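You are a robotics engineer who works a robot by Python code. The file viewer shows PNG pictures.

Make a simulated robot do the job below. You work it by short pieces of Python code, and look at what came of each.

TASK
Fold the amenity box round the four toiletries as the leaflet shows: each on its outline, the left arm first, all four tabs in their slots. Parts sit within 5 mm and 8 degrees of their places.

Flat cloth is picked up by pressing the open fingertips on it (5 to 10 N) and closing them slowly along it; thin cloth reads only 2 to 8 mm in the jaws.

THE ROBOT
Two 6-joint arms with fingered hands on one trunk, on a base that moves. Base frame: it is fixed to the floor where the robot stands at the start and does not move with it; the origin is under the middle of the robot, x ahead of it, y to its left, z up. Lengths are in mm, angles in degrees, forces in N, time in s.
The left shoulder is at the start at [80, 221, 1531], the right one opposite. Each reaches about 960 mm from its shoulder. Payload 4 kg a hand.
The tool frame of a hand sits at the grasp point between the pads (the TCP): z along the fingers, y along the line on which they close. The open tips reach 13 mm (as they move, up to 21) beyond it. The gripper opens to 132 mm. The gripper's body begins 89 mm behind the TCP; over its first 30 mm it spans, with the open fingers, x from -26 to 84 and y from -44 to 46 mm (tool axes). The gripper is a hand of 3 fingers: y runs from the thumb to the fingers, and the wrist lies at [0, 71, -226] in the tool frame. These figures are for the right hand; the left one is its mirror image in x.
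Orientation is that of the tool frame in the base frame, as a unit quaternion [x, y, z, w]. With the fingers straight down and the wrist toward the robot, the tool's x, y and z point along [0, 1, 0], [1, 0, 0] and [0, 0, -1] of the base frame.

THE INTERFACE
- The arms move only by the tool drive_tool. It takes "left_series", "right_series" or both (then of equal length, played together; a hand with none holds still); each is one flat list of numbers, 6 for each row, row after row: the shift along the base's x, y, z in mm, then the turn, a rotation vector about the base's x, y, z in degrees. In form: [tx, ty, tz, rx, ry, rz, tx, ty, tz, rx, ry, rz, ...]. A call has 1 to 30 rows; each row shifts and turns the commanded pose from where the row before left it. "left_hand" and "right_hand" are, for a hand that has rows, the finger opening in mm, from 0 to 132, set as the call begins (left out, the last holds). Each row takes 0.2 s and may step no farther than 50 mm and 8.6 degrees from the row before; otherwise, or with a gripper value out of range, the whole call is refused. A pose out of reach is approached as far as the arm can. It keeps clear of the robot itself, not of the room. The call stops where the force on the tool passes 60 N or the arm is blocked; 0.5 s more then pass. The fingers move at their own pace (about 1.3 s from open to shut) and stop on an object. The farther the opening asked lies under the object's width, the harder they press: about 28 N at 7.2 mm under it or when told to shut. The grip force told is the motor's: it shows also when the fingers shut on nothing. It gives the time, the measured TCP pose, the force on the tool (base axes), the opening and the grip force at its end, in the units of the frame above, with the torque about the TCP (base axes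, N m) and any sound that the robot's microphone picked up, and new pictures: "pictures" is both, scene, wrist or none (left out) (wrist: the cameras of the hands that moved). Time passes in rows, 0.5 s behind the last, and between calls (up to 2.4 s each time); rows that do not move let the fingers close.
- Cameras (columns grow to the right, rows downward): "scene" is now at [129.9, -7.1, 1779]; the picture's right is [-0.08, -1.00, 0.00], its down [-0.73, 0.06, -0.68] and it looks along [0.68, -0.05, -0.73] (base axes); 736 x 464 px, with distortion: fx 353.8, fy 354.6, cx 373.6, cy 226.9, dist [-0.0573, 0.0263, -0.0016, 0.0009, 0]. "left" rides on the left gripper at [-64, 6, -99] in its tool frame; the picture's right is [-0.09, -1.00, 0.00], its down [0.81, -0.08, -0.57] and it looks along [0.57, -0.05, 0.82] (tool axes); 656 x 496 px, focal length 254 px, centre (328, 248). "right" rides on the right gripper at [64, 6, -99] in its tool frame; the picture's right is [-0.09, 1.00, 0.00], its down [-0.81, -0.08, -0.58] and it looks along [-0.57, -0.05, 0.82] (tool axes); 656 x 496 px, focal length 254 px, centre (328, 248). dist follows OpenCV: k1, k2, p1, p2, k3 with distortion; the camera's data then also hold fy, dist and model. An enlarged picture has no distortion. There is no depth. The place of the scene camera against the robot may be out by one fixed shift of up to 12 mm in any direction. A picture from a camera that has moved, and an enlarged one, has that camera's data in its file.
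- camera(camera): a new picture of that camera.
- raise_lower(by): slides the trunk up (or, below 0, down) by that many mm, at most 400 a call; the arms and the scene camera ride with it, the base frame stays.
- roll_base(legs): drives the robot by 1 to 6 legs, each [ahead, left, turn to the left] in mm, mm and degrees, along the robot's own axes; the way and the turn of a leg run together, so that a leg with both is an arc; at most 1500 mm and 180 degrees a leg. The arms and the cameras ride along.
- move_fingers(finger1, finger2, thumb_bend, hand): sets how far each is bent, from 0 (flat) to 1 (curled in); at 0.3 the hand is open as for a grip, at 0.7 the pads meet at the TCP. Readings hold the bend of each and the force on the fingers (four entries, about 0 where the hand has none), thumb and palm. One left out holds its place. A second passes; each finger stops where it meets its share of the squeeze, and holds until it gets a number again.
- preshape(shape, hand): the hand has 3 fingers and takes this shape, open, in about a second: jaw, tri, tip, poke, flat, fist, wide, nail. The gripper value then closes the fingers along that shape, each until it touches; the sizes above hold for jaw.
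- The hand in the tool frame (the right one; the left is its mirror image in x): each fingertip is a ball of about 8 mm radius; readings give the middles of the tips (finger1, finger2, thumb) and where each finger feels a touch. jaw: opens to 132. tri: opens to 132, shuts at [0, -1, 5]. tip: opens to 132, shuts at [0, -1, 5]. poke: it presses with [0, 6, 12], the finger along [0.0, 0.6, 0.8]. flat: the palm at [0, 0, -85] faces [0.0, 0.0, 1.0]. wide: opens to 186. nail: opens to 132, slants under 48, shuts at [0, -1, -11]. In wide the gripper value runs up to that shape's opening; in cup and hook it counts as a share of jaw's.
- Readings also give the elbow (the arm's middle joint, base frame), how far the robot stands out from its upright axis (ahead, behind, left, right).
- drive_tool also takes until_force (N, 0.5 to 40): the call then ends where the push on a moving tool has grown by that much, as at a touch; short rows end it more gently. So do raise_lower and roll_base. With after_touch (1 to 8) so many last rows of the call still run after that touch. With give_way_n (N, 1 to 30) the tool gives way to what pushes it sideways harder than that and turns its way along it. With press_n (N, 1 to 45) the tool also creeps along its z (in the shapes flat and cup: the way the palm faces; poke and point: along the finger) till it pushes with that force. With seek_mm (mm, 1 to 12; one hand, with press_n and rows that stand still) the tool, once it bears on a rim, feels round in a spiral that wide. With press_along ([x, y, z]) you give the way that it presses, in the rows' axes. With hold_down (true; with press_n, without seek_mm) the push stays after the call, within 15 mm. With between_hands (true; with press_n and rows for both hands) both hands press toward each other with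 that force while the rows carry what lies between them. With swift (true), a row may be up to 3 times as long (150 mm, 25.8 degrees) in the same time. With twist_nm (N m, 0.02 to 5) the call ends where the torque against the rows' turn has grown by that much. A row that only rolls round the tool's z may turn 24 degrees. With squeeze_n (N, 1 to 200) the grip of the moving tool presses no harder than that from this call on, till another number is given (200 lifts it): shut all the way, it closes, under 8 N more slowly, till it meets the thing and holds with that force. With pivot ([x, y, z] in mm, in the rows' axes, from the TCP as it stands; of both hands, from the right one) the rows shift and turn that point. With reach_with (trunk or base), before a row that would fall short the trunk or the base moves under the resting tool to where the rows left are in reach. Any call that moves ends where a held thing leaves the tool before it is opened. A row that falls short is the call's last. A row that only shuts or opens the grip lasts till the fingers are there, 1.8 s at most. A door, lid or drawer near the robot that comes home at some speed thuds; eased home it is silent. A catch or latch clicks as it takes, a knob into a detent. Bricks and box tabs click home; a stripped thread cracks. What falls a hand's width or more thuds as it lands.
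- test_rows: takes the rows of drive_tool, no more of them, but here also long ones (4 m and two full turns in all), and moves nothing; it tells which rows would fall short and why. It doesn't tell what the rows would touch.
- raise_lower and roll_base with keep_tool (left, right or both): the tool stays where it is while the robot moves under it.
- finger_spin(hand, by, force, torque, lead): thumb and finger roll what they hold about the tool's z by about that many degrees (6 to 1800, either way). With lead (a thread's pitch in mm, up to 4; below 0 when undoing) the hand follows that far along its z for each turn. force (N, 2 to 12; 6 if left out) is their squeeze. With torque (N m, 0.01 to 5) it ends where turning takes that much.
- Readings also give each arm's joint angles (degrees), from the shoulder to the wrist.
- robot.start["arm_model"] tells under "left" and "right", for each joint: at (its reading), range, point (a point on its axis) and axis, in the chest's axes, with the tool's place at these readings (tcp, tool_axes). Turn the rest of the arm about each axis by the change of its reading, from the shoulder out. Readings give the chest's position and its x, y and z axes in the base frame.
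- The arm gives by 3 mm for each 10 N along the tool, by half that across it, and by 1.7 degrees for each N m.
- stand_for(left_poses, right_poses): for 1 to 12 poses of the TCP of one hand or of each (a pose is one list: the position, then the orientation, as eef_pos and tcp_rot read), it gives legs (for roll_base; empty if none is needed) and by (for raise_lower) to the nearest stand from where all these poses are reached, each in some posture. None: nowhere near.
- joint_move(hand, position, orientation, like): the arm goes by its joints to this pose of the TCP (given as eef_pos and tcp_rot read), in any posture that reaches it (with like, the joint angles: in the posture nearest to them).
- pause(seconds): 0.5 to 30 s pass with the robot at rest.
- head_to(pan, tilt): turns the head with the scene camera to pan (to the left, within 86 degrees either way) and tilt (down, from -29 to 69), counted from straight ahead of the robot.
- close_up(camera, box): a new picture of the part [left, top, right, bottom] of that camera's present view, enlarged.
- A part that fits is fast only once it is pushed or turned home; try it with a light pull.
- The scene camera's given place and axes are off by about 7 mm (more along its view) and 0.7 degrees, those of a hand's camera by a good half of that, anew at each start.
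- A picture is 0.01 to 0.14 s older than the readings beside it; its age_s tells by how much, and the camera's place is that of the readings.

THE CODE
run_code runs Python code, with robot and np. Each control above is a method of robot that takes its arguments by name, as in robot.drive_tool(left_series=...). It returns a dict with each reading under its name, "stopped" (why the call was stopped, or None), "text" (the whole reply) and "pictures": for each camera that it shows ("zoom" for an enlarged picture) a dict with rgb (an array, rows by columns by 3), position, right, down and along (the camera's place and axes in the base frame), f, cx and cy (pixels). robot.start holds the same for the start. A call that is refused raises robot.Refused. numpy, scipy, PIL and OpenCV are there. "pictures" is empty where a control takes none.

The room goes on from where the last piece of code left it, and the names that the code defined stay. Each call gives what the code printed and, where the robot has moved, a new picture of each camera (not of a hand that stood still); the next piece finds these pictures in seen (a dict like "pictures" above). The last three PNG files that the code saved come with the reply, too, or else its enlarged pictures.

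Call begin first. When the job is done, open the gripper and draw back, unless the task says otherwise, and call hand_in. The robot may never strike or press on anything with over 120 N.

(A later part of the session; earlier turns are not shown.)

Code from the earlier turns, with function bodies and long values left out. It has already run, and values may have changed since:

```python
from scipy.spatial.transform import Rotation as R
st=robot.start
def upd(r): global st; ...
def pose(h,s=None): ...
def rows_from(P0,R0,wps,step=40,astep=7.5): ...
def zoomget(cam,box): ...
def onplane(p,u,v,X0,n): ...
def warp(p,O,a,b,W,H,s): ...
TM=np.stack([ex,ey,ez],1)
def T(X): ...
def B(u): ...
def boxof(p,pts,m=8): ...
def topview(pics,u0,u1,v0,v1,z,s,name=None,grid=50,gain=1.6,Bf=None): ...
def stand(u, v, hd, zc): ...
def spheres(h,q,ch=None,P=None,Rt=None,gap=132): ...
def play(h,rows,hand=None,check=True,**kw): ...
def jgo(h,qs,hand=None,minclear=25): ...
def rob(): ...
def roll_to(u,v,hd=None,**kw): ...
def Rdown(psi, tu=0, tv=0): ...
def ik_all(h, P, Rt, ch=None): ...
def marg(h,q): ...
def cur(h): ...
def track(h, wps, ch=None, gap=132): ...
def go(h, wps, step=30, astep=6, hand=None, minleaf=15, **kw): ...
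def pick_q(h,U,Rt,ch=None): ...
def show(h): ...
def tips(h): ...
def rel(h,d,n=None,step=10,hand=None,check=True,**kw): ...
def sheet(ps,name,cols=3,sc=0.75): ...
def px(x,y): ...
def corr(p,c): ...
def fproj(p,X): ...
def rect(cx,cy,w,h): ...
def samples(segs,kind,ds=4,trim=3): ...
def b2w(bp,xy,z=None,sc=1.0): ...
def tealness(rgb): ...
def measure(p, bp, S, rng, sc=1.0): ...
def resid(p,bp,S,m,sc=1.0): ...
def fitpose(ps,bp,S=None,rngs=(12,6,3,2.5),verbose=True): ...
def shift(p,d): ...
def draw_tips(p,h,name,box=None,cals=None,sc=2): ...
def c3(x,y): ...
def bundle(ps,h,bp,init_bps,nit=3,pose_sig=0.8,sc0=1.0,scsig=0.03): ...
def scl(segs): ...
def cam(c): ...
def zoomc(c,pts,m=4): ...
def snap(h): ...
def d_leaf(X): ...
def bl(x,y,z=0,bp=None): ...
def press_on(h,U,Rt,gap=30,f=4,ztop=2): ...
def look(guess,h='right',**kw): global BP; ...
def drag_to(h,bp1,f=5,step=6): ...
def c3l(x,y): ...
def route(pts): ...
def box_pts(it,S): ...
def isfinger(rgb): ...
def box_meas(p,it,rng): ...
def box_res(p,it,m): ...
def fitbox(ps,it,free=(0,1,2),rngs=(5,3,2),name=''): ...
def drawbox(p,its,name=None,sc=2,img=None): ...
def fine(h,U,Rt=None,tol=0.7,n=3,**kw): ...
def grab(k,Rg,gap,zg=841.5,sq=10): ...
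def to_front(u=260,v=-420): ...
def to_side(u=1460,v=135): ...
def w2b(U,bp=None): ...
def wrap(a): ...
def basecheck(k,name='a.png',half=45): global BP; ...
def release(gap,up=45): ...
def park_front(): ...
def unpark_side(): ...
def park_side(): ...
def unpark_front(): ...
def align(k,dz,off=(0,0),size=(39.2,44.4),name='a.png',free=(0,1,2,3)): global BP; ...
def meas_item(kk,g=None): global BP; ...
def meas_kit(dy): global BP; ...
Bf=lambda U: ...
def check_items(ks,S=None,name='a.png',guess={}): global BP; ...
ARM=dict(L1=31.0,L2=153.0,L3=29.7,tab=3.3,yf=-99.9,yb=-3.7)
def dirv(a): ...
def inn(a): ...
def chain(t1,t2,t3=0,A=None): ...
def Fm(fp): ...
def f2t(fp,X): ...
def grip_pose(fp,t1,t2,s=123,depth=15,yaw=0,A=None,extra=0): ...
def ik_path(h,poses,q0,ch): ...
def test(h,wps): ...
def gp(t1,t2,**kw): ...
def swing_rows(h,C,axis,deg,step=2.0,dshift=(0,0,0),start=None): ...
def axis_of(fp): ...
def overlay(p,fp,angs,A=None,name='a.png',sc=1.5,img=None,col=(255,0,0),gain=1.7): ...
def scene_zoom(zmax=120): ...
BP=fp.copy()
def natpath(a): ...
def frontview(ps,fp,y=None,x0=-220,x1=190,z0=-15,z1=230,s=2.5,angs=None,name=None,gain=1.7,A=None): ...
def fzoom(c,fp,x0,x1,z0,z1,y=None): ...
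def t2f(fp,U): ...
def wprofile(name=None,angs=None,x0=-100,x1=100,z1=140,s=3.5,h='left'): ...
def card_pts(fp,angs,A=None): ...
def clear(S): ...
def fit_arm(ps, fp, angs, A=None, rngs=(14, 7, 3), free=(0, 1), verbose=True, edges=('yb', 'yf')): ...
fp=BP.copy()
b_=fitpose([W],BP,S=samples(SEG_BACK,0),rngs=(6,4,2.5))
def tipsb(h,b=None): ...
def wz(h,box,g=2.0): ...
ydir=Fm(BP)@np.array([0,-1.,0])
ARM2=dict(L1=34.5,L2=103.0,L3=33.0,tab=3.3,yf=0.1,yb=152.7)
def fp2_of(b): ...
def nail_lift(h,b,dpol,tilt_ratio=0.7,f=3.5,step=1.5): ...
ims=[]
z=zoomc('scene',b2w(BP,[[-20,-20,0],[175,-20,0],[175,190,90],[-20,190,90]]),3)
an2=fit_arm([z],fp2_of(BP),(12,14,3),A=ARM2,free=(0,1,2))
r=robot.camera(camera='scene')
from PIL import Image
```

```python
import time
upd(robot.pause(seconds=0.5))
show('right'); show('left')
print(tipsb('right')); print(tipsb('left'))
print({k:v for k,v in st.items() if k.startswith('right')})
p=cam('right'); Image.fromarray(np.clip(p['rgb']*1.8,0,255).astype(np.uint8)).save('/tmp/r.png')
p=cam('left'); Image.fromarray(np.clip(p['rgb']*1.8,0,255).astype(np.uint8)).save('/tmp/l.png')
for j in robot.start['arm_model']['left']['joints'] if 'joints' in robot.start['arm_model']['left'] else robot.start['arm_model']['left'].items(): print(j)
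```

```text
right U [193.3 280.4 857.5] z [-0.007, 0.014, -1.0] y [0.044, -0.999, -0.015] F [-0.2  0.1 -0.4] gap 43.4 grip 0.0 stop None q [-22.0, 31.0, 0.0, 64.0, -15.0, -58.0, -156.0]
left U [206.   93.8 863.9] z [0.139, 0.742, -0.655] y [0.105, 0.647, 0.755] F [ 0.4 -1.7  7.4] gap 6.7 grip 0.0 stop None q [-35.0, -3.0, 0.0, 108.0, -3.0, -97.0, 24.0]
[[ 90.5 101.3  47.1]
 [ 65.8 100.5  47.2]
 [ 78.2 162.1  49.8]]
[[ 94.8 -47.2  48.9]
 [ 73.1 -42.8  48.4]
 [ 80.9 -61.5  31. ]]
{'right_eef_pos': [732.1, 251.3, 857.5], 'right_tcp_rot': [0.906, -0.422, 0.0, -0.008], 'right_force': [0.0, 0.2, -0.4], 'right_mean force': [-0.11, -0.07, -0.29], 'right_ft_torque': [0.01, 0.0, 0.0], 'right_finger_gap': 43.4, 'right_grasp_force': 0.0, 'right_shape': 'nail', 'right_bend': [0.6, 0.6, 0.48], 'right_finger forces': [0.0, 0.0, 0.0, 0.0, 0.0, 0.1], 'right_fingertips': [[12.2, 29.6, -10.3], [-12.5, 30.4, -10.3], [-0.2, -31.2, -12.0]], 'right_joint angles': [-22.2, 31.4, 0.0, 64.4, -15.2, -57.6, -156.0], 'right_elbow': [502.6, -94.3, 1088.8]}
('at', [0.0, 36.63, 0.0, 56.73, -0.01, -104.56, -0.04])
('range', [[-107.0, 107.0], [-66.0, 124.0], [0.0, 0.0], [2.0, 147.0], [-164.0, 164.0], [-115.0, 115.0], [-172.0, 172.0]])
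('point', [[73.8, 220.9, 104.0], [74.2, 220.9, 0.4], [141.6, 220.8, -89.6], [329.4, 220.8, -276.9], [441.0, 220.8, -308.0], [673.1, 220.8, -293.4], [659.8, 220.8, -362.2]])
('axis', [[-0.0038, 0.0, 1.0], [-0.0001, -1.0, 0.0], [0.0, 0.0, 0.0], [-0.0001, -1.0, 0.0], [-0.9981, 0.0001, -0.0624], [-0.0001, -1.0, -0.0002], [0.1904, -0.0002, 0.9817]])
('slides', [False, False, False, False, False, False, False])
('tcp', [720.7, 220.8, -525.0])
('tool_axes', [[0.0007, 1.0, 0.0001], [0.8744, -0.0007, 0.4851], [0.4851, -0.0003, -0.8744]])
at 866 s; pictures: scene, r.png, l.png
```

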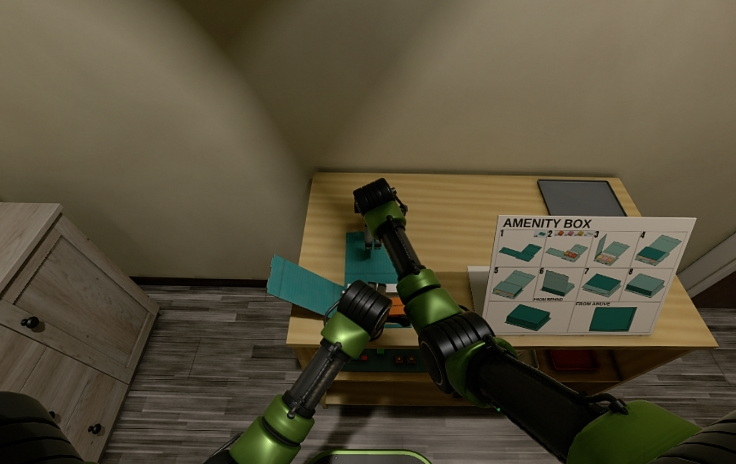

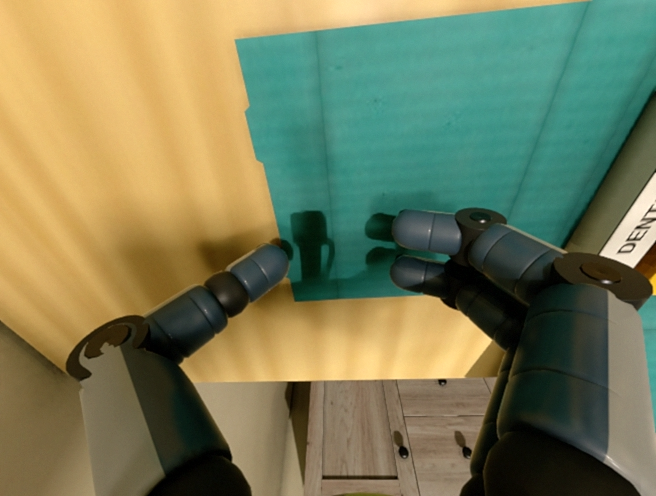

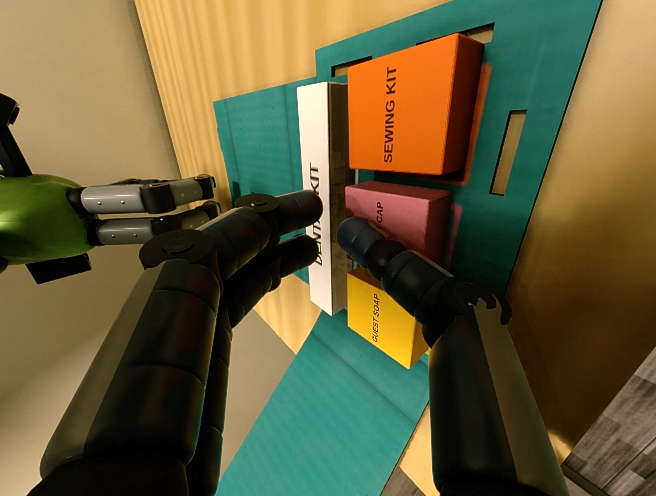

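```python
a=wz('right',(220,210,320,310),2.2); b=wz('right',(370,195,470,295),2.2)
print(a.shape,b.shape)
Image.fromarray(np.hstack([a,b])).save('/tmp/a.png')
```

```text
(496, 656, 3) (496, 656, 3)
at 866 s; pictures: a.png
```

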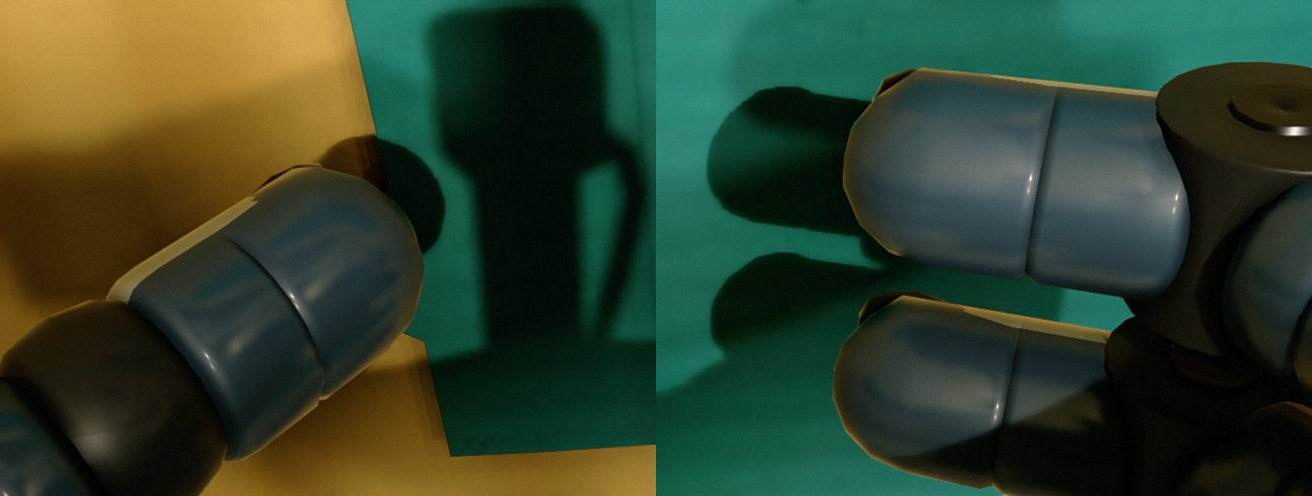

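```python
rel('right',(0,0,15),step=8)
upd(robot.move_fingers(finger1=0.0,finger2=0.0,hand='right'))
print(st['right_fingertips'], st['right_bend'], st['right_finger forces'], st['right_shape'], st['right_finger_gap'])
print(tipsb('right'))
show('left')
```

```text
[[12.4, 44.5, -4.9], [-11.8, 44.7, -4.6], [-0.2, -31.2, -12.0]] [0.49, 0.49, 0.48] [0.0, 0.1, 0.0, 0.1, 0.1, 0.1] fingers 61.1
[[ 90.8  87.8  55. ]
 [ 66.6  87.6  54.8]
 [ 78.4 163.4  63.3]]
left U [206.5  94.2 863.2] z [0.139, 0.742, -0.655] y [0.105, 0.647, 0.755] F [-0.6 -1.9  6.3] gap 8.1 grip 0.1 stop None q [-35.0, -2.0, 0.0, 108.0, -3.0, -97.0, 24.0]
at 868 s; pictures: scene, right
```

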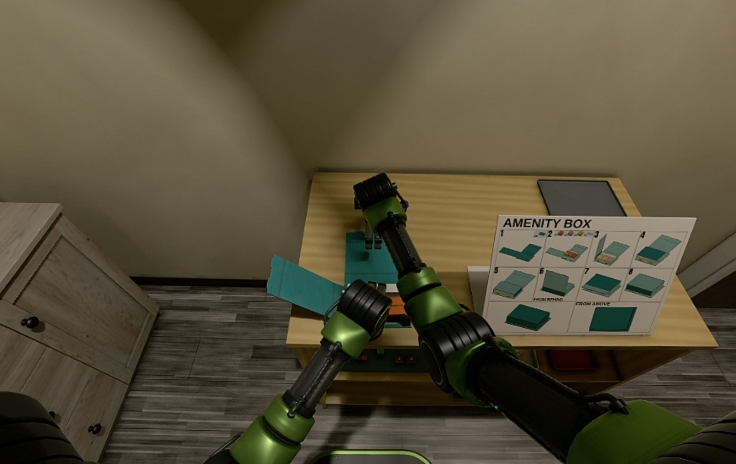

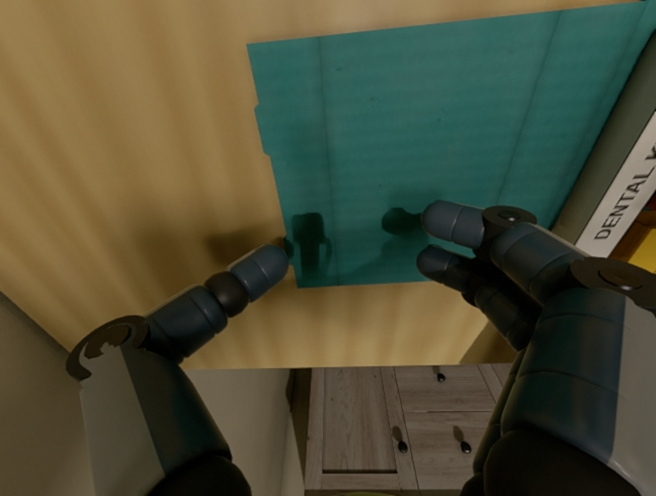

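```python
for i in range(3):
    upd(robot.pause(seconds=1.5))
    print(st['right_fingertips'], st['right_bend'])
```

```text
[[12.1, 59.5, -1.5], [-12.5, 59.1, -1.9], [-0.2, -31.2, -12.0]] [0.39, 0.4, 0.48]
[[12.3, 69.1, -0.9], [-12.1, 70.4, -0.6], [-0.2, -31.2, -12.0]] [0.34, 0.33, 0.48]
[[11.6, 79.0, -0.7], [-12.4, 82.3, -1.5], [-0.2, -31.2, -12.0]] [0.25, 0.23, 0.48]
at 872 s; pictures: scene, right
```

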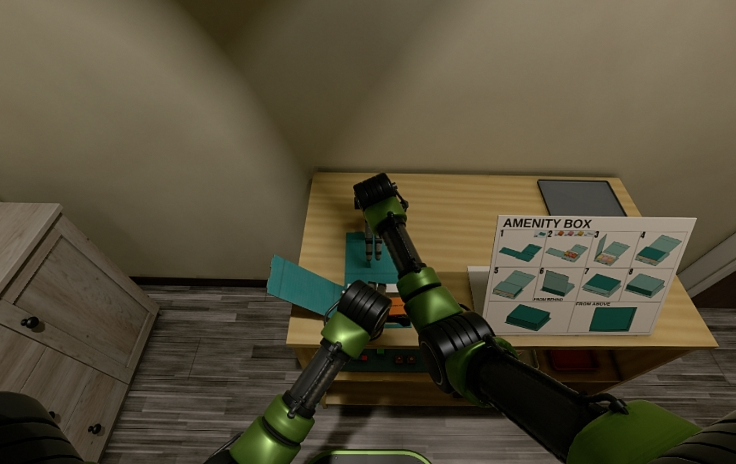

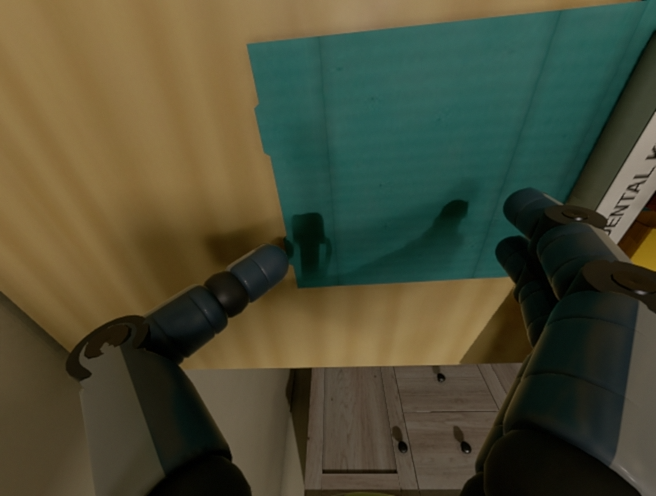

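```python
for i in range(3):
    upd(robot.pause(seconds=2))
    print(st['right_fingertips'], st['right_bend'])
print(tipsb('right'))
```

```text
[[12.3, 97.9, -8.0], [-12.3, 100.3, -10.6], [-0.2, -31.2, -12.0]] [0.08, 0.04, 0.48]
[[11.3, 106.3, -16.2], [-12.0, 107.5, -15.6], [-0.2, -31.2, -12.0]] [0.0, 0.0, 0.48]
[[11.3, 106.3, -16.2], [-12.0, 107.5, -15.6], [-0.2, -31.2, -12.0]] [0.0, 0.0, 0.48]
[[ 89.5  25.9  65.5]
 [ 66.2  24.8  65. ]
 [ 78.3 163.5  63.1]]
at 878 s; pictures: scene, right
```

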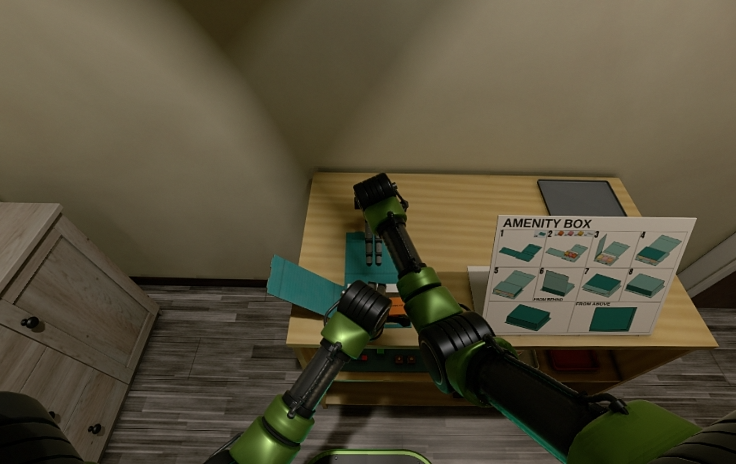

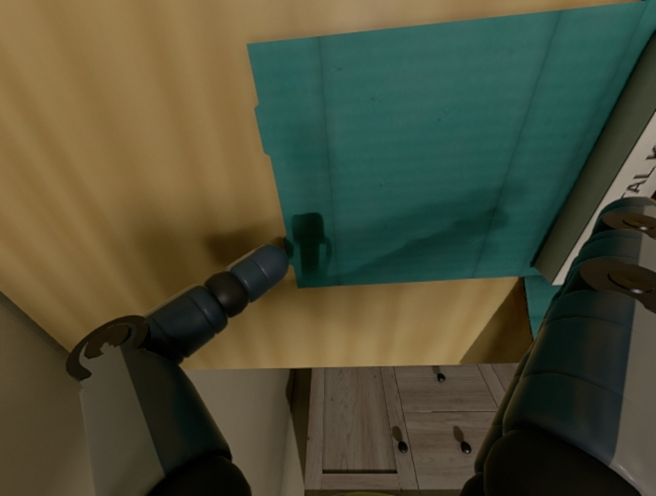

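```python
def tip_goal(h,i,U,Rt):
    # TCP (table frame) that puts tip i at U with orientation Rt (base frame)
    t=np.array(st[h+'_fingertips'][i])
    return np.array(U)-TM.T@(Rt@t)
Rt=Rdown(182.6,0,-1)
print(np.round(TM.T@Rt,3))
U=tip_goal('right',2,bl(76,188,30),Rt); print(U)
go('right',[(U,Rt)],step=10)
print(tipsb('right'))
U=tip_goal('right',2,bl(76,188,15),Rt)
go('right',[(U,Rt)],step=5)
print(tipsb('right'))
rel('right',(0,0,-9),step=1.0,until_force=2.0,check=False)
upd(robot.pause(seconds=0.6))
print(tipsb('right'), st['right_mean force'], st['right_finger forces'], st.get('right_touch'), st['right_fingertips'])
```

```text
[[ 1.  0.  0.]
 [ 0. -1. -0.]
 [-0.  0. -1.]]
[190.1 305.8 838.7]
[[ 88.2  50.3  37.8]
 [ 64.2  49.9  37.5]
 [ 76.  188.6  31.6]]
[[ 85.2  49.6  22.5]
 [ 61.2  49.2  22.2]
 [ 73.  187.8  16.3]]
STOP stopped in row 8 (right hand): the force on the tool changed by as much as was asked; the commanded pose now lies on the row's line, as far along as the tool got
[[ 85.7  50.4  17.4]
 [ 61.7  50.   17.1]
 [ 73.6 188.6  11.2]] [-0.32, 0.0, 0.18] [0.1, 0.1, 0.0, 0.0, 0.6, 0.0] [None, None, [-1.4, -31.7, -1.4]] [[12.0, 107.1, -15.9], [-12.0, 107.5, -15.6], [-0.2, -31.2, -12.0]]
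at 885 s; pictures: scene, right
```

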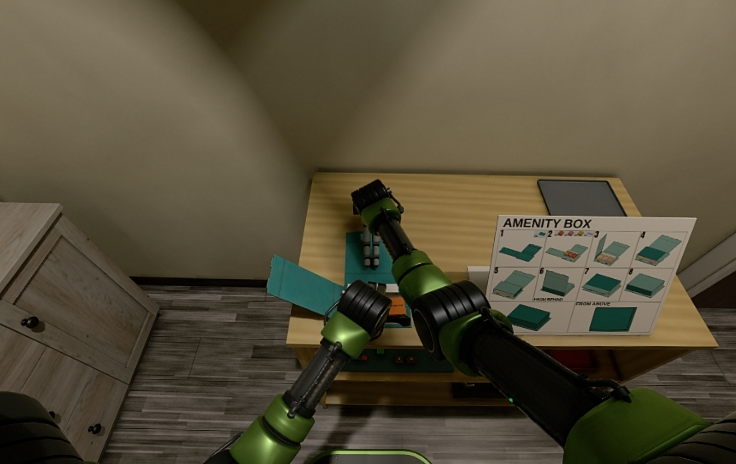

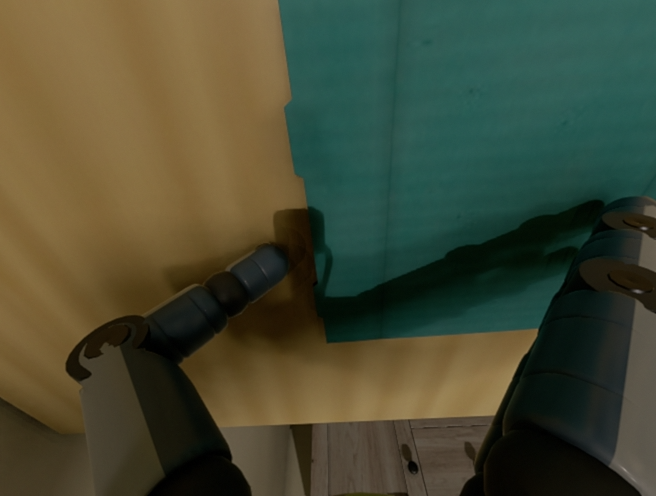

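```python
def fb(h,key='_mean force'):
    return Fm(BP).T@TM.T@np.array(st[h+key])
def rep(h='right',i=2):
    print('tip',np.round(tipsb(h)[i],1).tolist(),'F',np.round(fb(h),2).tolist(),'ff',st[h+'_finger forces'],'touch',st.get(h+'_touch'),'tiptool',st[h+'_fingertips'][i])
def relb(h,d,**kw):
    return rel(h,Fm(BP)@np.array(d,float),**kw)
play('right',[np.zeros(6)]*6,press_n=3,check=False); upd(robot.pause(seconds=0.5)); rep()
relb('right',(0,-11,0),step=2,press_n=3,check=False); upd(robot.pause(seconds=0.5)); rep()
for k in range(8):
    relb('right',(0,-1.5,0),step=0.75,press_n=3,check=False); upd(robot.pause(seconds=0.5)); rep()
    if fb('right')[1]>3.0: break
a=wz('right',(230,195,370,300),2.0)
b=wz('left',(170,150,290,270),2.0)
Image.fromarray(np.hstack([a,b])).save('/tmp/a.png')
```

```text
tip [73.6, 189.1, 11.0] F [0.48, 0.34, 3.14] ff [0.1, 0.0, 0.0, 0.0, 2.8, 0.0] touch [None, None, [0.4, -29.4, -2.0]] tiptool [0.6, -30.4, -12.5]
tip [74.3, 177.9, 10.6] F [-0.48, 0.97, 3.03] ff [0.1, 0.1, 0.0, 0.0, 3.5, 0.0] touch [None, None, [0.4, -31.9, -0.3]] tiptool [0.0, -31.1, -12.0]
tip [73.2, 175.9, 10.6] F [0.27, 0.69, 2.08] ff [0.1, 0.1, 0.0, 0.0, 2.2, 0.0] touch [None, None, [-0.9, -29.9, -1.5]] tiptool [0.0, -31.1, -12.0]
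tip [74.3, 175.7, 12.0] F [0.56, 0.89, 2.39] ff [0.0, 0.0, 0.1, 0.0, 2.5, 0.1] touch [None, None, [-1.0, -30.7, -1.0]] tiptool [0.0, -31.1, -12.0]
tip [74.6, 172.2, 10.7] F [0.56, 1.25, 2.49] ff [0.0, 0.0, 0.1, 0.0, 2.8, 0.1] touch [None, None, [-1.4, -30.2, -2.5]] tiptool [0.0, -31.1, -12.0]
tip [74.8, 170.4, 10.0] F [0.52, 1.09, 4.15] ff [0.0, 0.1, 0.1, 0.1, 4.3, 0.0] touch [None, None, [0.3, -30.6, -2.3]] tiptool [0.0, -31.1, -12.0]
tip [73.2, 170.5, 11.0] F [0.41, 2.13, 3.04] ff [0.0, 0.1, 0.0, 0.0, 3.4, 0.0] touch [None, None, [0.1, -31.5, -3.3]] tiptool [-0.1, -31.6, -12.2]
tip [73.1, 169.2, 11.8] F [0.3, 2.5, 2.71] ff [0.0, 0.1, 0.0, 0.1, 3.2, 0.0] touch [None, None, [0.3, -30.9, -2.7]] tiptool [-0.1, -31.6, -12.2]
tip [73.8, 167.4, 12.3] F [0.04, 2.36, 4.04] ff [0.0, 0.0, 0.0, 0.1, 4.3, 0.0] touch [None, None, [-0.9, -33.0, -3.3]] tiptool [-0.1, -31.6, -12.2]
tip [73.6, 167.5, 10.2] F [-0.72, 3.34, 3.39] ff [0.1, 0.1, 0.0, 0.1, 5.6, 0.1] touch [None, None, [-1.9, -33.3, -1.9]] tiptool [0.1, -32.8, -10.9]
at 901 s; pictures: scene, right, a.png
```

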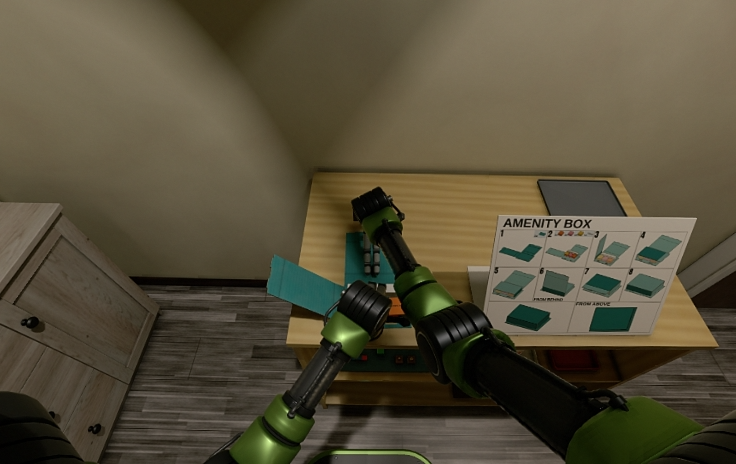

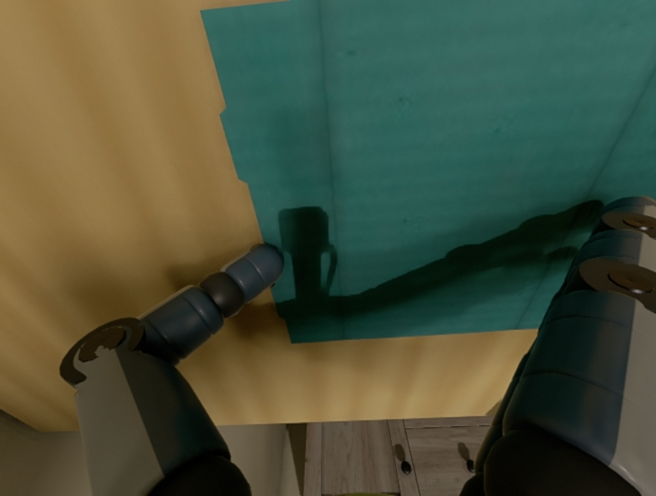

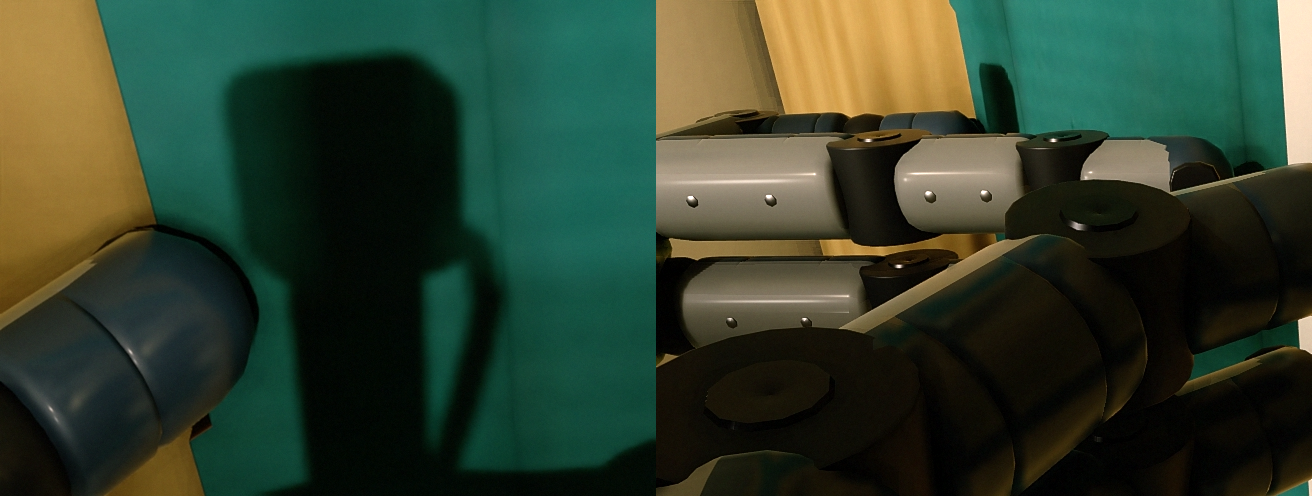

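```python
def radial(h='right',i=2,bp=None):
    t=tipsb(h)[i]; 
    Rt=pose(h)[1]
    y,z=t[1],t[2]-10.3
    return np.hypot(y,z), np.degrees(np.arctan2(z,y))
def arc_up(dpol,f=3.0,step=0.6,h='right'):
    r,p0=radial(h)
    n=int(np.ceil(abs(dpol)/step)); ps=np.radians(p0+np.arange(n+1)*dpol/n)
    P=np.stack([0*ps,r*np.cos(ps),r*np.sin(ps)],1)
    M=TM@Fm(BP)
    rows=[np.r_[M@d,0,0,0] for d in np.diff(P,axis=0)]
    pm=ps.mean()
    play(h,rows,check=False,press_n=f,press_along=(M@np.array([0,-np.cos(pm),-np.sin(pm)])).tolist())
    upd(robot.pause(seconds=0.5)); print('r,pol',np.round(radial(h),1),end=' '); rep(h)
ims=[cam('right')['rgb']]
for k in range(3):
    arc_up(1.6,f=3.0,step=0.4); ims.append(cam('right')['rgb'])
Image.fromarray(np.clip(np.vstack([np.hstack(ims[:2]),np.hstack(ims[2:])])*1.7,0,255).astype(np.uint8)).save('/tmp/a.png')
```

```text
r,pol [168.5   1.4] tip [74.0, 168.4, 14.5] F [-0.86, 2.3, -0.02] ff [0.1, 0.1, 0.0, 0.0, 2.5, 0.0] touch [None, None, [-4.5, -34.1, -1.3]] tiptool [0.2, -34.0, -11.6]
r,pol [168.7   2.9] tip [74.5, 168.5, 18.7] F [0.09, 3.35, -0.03] ff [0.1, 0.0, 0.1, 0.1, 3.6, 0.0] touch [None, None, [-3.8, -34.1, -1.4]] tiptool [0.2, -34.0, -11.6]
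r,pol [168.3   4.3] tip [73.7, 167.8, 23.0] F [0.17, 2.87, 0.21] ff [0.0, 0.0, 0.0, 0.0, 2.4, 0.0] touch [None, None, [-5.2, -33.8, -1.1]] tiptool [-0.4, -33.4, -10.8]
at 906 s; pictures: scene, right, a.png
```

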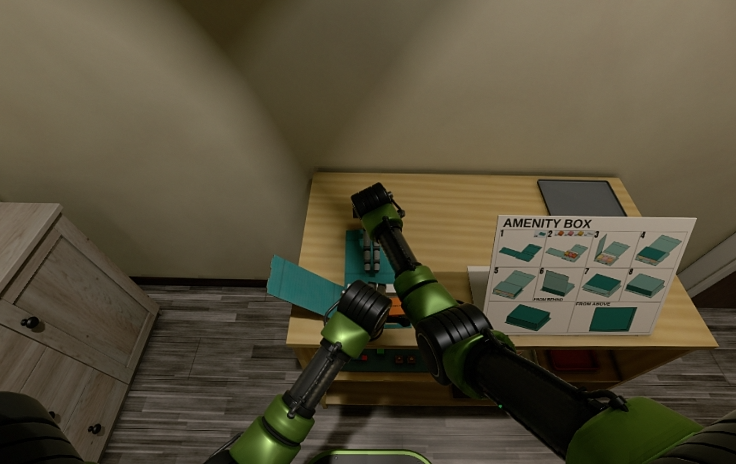

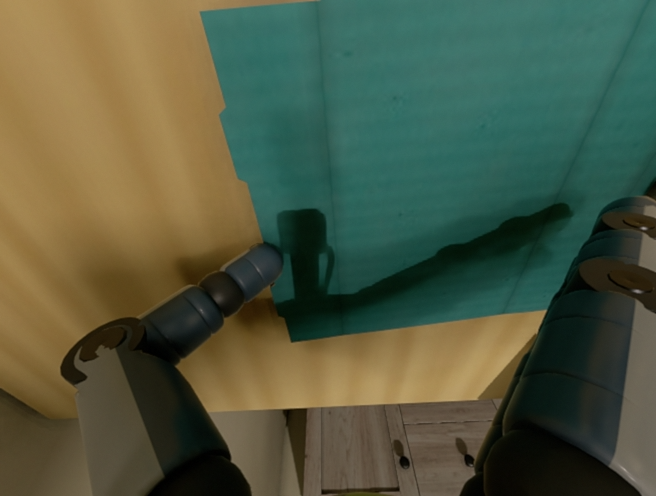

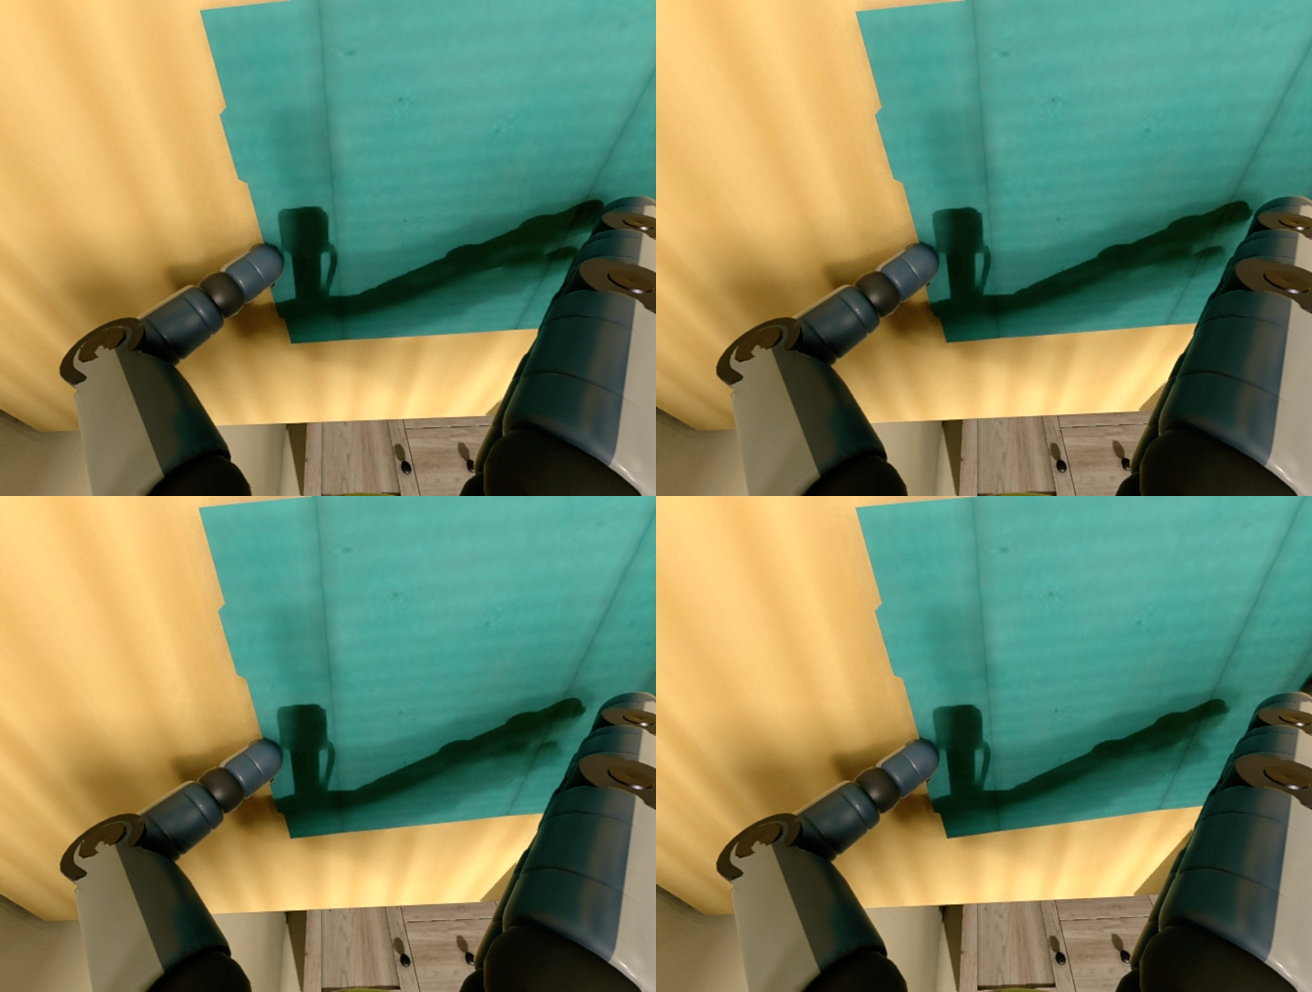

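```python
ims=[]
for k in range(6):
    arc_up(2.0,f=3.0,step=0.4); ims.append(cam('right')['rgb'])
    if st['right_finger forces'][4]<1.0: break
ims=(ims+[ims[-1]]*6)[:6]
im=np.vstack([np.hstack(ims[:3]),np.hstack(ims[3:])])
Image.fromarray(np.clip(im*1.7,0,255).astype(np.uint8)).resize((1476,744)).save('/tmp/a.png')
```

```text
r,pol [168.6   6.7] tip [71.9, 167.5, 29.8] F [0.19, 2.23, -0.07] ff [0.0, 0.1, 0.0, 0.0, 1.9, 0.0] touch [None, None, [-5.0, -33.1, -1.2]] tiptool [-0.4, -33.4, -10.8]
r,pol [168.6   8.7] tip [73.0, 166.6, 35.9] F [0.11, 2.4, 0.52] ff [0.0, 0.0, 0.0, 0.1, 2.8, 0.1] touch [None, None, [-4.8, -33.8, -1.6]] tiptool [-0.2, -34.6, -10.7]
r,pol [169.2  10.6] tip [73.7, 166.3, 41.5] F [0.31, 3.26, -0.22] ff [0.0, 0.0, 0.0, 0.0, 3.1, 0.0] touch [None, None, [-4.2, -33.5, -0.8]] tiptool [-0.2, -34.6, -10.7]
r,pol [167.1  12.4] tip [73.8, 163.2, 46.2] F [-0.41, 3.02, 0.28] ff [0.0, 0.0, 0.0, 0.0, 3.2, 0.0] touch [None, None, [-5.2, -34.1, -1.1]] tiptool [-0.2, -34.6, -10.7]
r,pol [167.1  15.1] tip [75.1, 161.4, 53.8] F [-0.62, 3.16, 0.11] ff [0.0, 0.0, 0.1, 0.0, 3.3, 0.0] touch [None, None, [-5.7, -33.9, -0.9]] tiptool [-0.2, -34.6, -10.7]
r,pol [168.7  16.5] tip [74.7, 161.8, 58.2] F [0.03, 3.03, 0.24] ff [0.0, 0.0, 0.0, 0.0, 2.7, 0.0] touch [None, None, [-5.5, -33.7, -1.5]] tiptool [-0.2, -34.6, -10.7]
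at 917 s; pictures: scene, right, left, a.png
```

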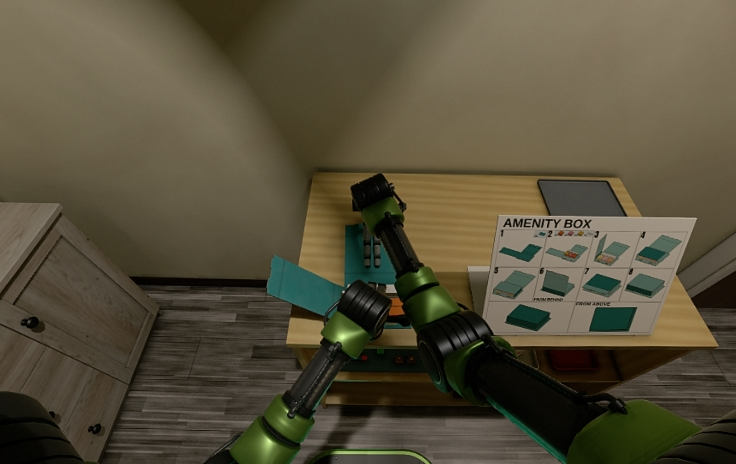

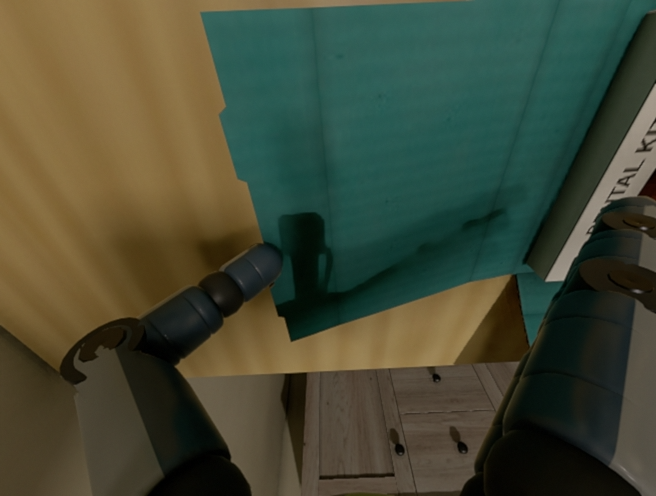

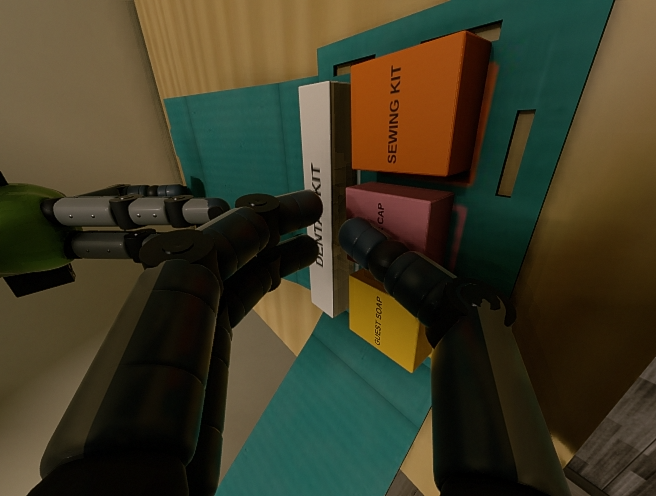

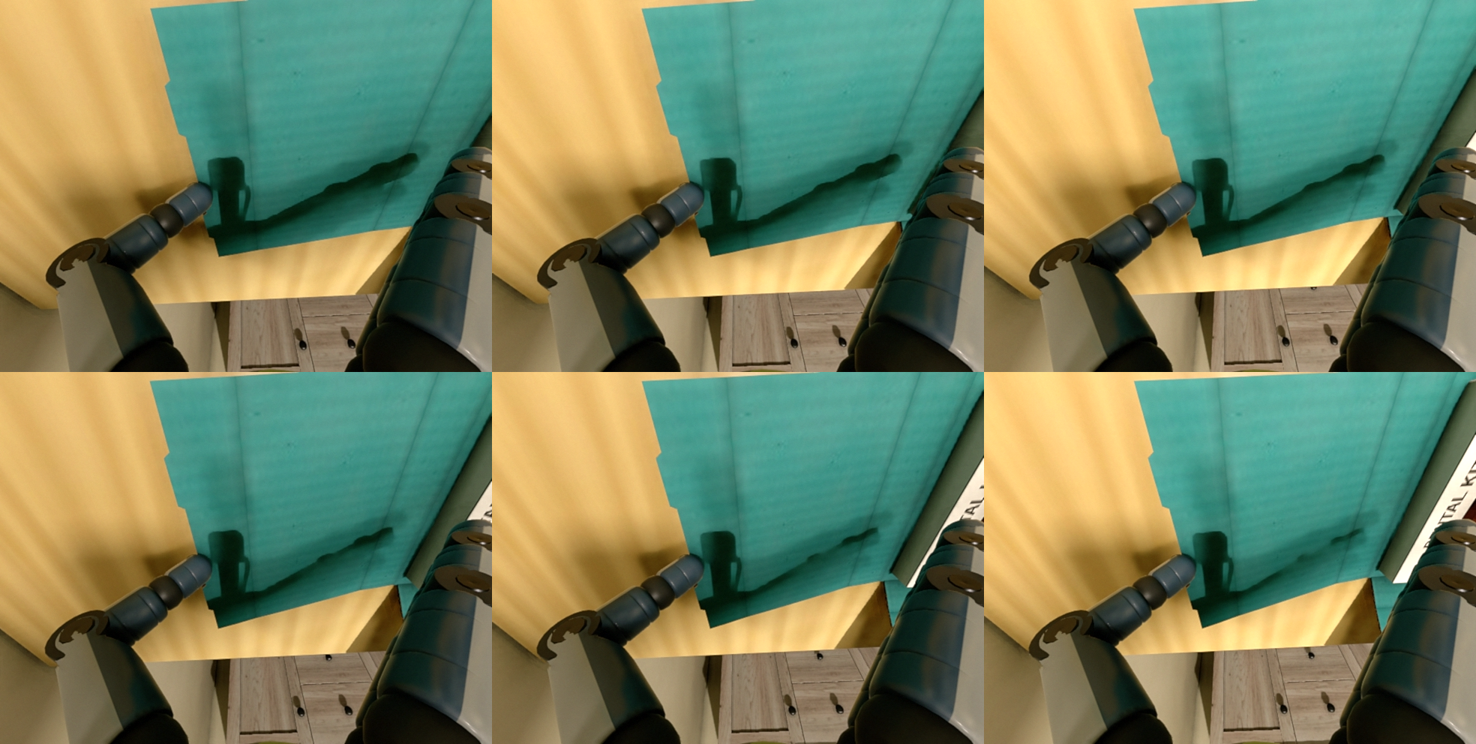

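```python
ims=[]
for k in range(6):
    arc_up(3.0,f=3.0,step=0.4); ims.append(cam('right')['rgb'])
    if st['right_finger forces'][4]<1.0: break
ims=(ims+[ims[-1]]*6)[:6]
im=np.vstack([np.hstack(ims[:3]),np.hstack(ims[3:])])
Image.fromarray(np.clip(im*1.7,0,255).astype(np.uint8)).resize((1476,744)).save('/tmp/a.png')
show('right'); show('left')
```

```text
r,pol [166.9  19.5] tip [73.8, 157.3, 65.9] F [0.03, 3.06, 0.63] ff [0.0, 0.0, 0.0, 0.0, 3.3, 0.1] touch [None, None, [-5.2, -34.4, -1.0]] tiptool [-0.2, -34.6, -10.7]
r,pol [164.3  23.2] tip [73.3, 151.0, 75.0] F [0.19, -0.07, -0.05] ff [0.0, 0.1, 0.1, 0.0, 0.0, 0.1] touch None tiptool [-0.3, -31.2, -11.9]
right U [189.1 268.7 883.8] z [0.002, -0.017, -1.0] y [0.044, -0.999, 0.017] F [ 0.1  0.  -0.3] gap 123.6 grip 0.0 stop None q [-23.0, 31.0, 0.0, 70.0, -14.0, -64.0, -157.0]
left U [206.4  93.6 864. ] z [0.142, 0.745, -0.652] y [0.105, 0.644, 0.758] F [-0.1  0.1  5.1] gap 7.6 grip 0.1 stop None q [-35.0, -3.0, 0.0, 108.0, -3.0, -97.0, 24.0]
at 922 s; pictures: scene, right, a.png
```

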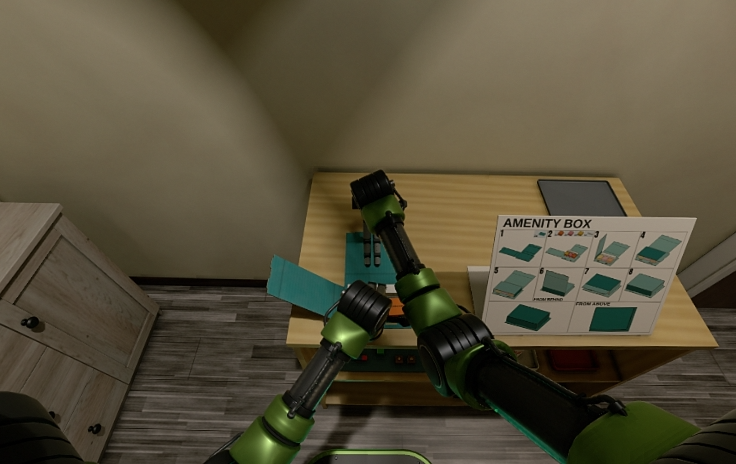

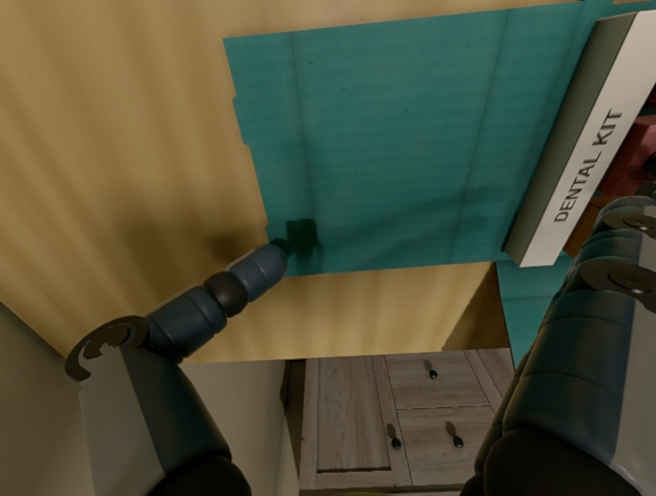

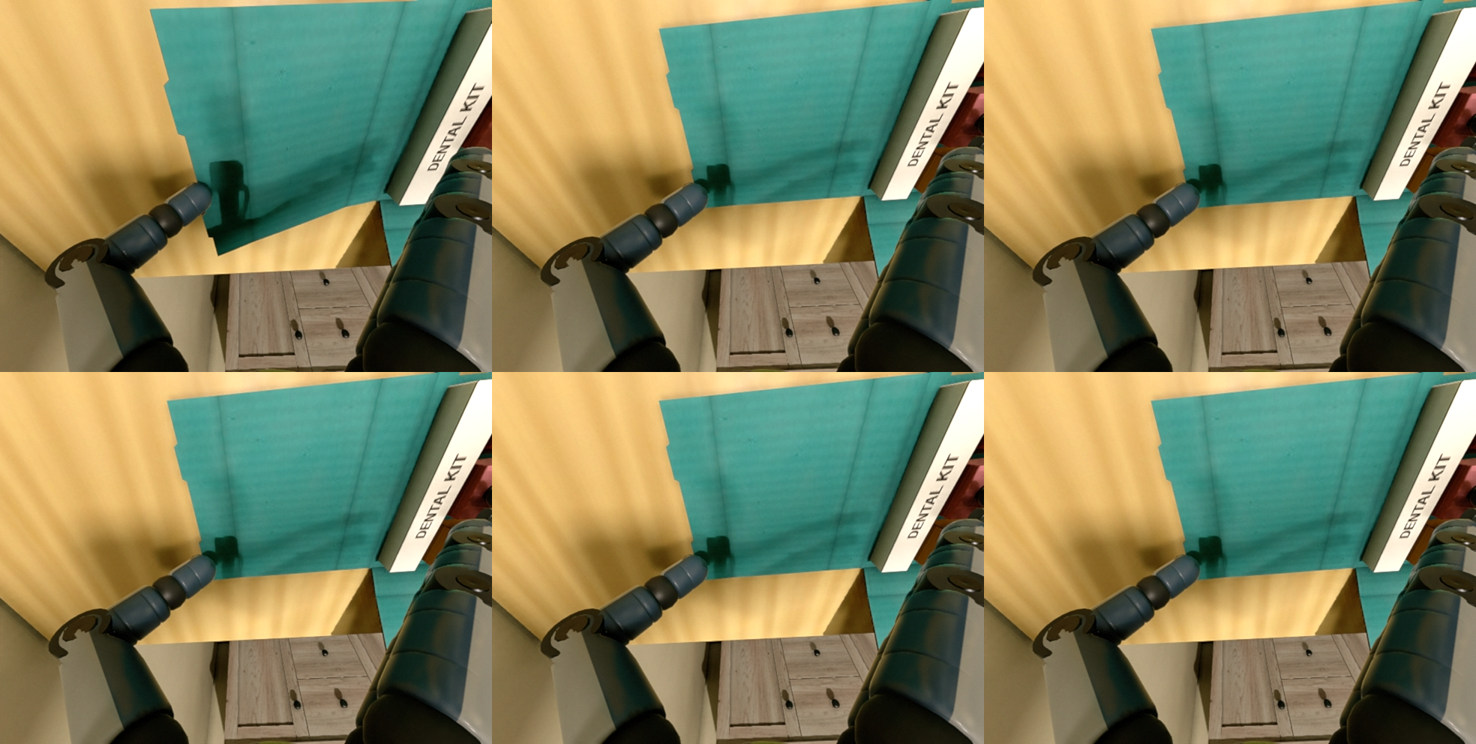

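```python
play('left',[np.zeros(6)]*10,check=False,press_n=11,press_along=[0,0,-1],hold_down=True)
upd(robot.pause(seconds=0.5)); print(st['left_mean force'],st['left_finger forces'],st.get('left_touch')); show('left')
Rt=Rdown(182.6,0,0)
go('right',[(tip_goal('right',2,bl(76,182,60),Rt),Rt),(tip_goal('right',2,bl(76,182,16),Rt),Rt)],step=8,squeeze_n=200)
rel('right',(0,0,-9),step=1.0,until_force=2.0,check=False)
play('right',[np.zeros(6)]*8,press_n=6,check=False); upd(robot.pause(seconds=0.5)); rep()
relb('right',(0,-8,0),step=2,press_n=6,check=False); upd(robot.pause(seconds=0.5)); rep()
for k in range(10):
    relb('right',(0,-1.5,0),step=0.75,press_n=6,check=False); upd(robot.pause(seconds=0.5)); rep()
    if fb('right')[1]>8.0: break
a=wz('right',(230,195,370,300),2.0)
Image.fromarray(a).save('/tmp/a.png')
```

```text
[-1.31, 0.06, 12.38] [0.0, 0.0, 0.0, 0.0, 13.0, 0.1] [None, None, [0.4, -19.3, 8.0]]
left U [206.6  94.8 862.6] z [0.142, 0.746, -0.651] y [0.106, 0.642, 0.759] F [-1.  -2.6 13.4] gap 8.1 grip 0.1 stop None q [-35.0, -2.0, 0.0, 108.0, -3.0, -96.0, 24.0]
STOP stopped in row 9 (right hand): the force on the tool changed by as much as was asked; the commanded pose now lies on the row's line, as far along as the tool got
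tip [76.0, 181.6, 9.4] F [-0.76, -0.05, 5.87] ff [0.1, 0.5, 0.0, 0.0, 5.5, 0.0] touch [None, [-11.2, 105.5, -7.1], [1.5, -29.3, -1.6]] tiptool [0.4, -30.2, -12.0]
tip [76.9, 178.0, 10.0] F [0.25, 2.41, 6.9] ff [0.7, 0.0, 0.0, 0.1, 6.6, 0.0] touch [[11.8, 103.1, -6.6], None, [2.4, -32.0, -2.2]] tiptool [0.4, -32.3, -11.4]
tip [76.6, 175.3, 9.6] F [-0.38, 2.58, 7.3] ff [0.1, 0.4, 0.1, 0.0, 6.5, 0.1] touch [None, [-10.6, 103.8, -6.4], [1.8, -31.5, -1.9]] tiptool [0.4, -32.3, -11.4]
tip [77.5, 173.5, 10.0] F [0.29, 1.46, 5.76] ff [1.4, 0.8, 0.1, 0.0, 4.0, 0.0] touch [[12.5, 102.4, -6.2], [-10.4, 103.7, -4.9], [1.9, -32.0, -1.1]] tiptool [0.4, -32.3, -11.4]
STOP stopped in row 2 (right hand): the held thing left the tool; the commanded pose is now the measured one
tip [76.7, 173.9, 10.6] F [0.22, 0.12, 1.65] ff [0.1, 0.0, 0.0, 0.0, 1.7, 0.0] touch [None, None, [2.5, -31.4, -0.9]] tiptool [-0.2, -31.6, -11.9]
tip [75.8, 171.6, 10.7] F [-0.64, 1.14, 4.44] ff [0.1, 0.1, 0.0, 0.2, 4.0, 0.1] touch [None, None, [1.7, -30.5, -1.4]] tiptool [-0.2, -31.6, -11.9]
tip [75.9, 172.0, 11.9] F [-0.24, 1.28, 5.46] ff [0.0, 3.7, 0.0, 0.0, 2.6, 0.0] touch [None, [-11.0, 101.1, -6.3], [2.4, -30.7, -2.7]] tiptool [0.1, -32.3, -12.6]
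tip [76.7, 171.2, 10.8] F [1.13, 1.33, 5.6] ff [0.9, 0.1, 0.0, 0.0, 4.7, 0.0] touch [[11.6, 104.4, -5.9], None, [2.2, -31.6, -1.9]] tiptool [0.1, -32.3, -12.6]
tip [76.7, 169.2, 11.5] F [-0.07, 3.61, 5.75] ff [0.4, 0.5, 0.0, 0.0, 5.6, 0.0] touch [[12.0, 105.2, -6.3], [-11.1, 105.5, -6.3], [0.6, -32.1, -1.8]] tiptool [0.1, -32.3, -12.6]
tip [77.9, 169.4, 11.5] F [1.5, 3.63, 6.37] ff [1.3, 0.3, 0.1, 0.0, 5.3, 0.1] touch [[12.6, 104.1, -6.0], None, [1.4, -30.4, -2.4]] tiptool [0.5, -33.8, -12.3]
tip [78.1, 168.3, 11.4] F [0.2, 3.61, 6.53] ff [1.1, 0.1, 0.0, 0.0, 6.3, 0.0] touch [[11.0, 102.1, -6.0], None, [-1.4, -33.5, -2.7]] tiptool [0.5, -33.8, -12.3]
tip [76.1, 167.2, 11.8] F [0.18, 4.1, 5.82] ff [0.2, 0.1, 0.0, 0.1, 7.0, 0.0] touch [[11.5, 104.7, -5.4], None, [-0.8, -34.7, -3.6]] tiptool [0.1, -34.1, -11.1]
at 950 s; pictures: scene, right, a.png
```

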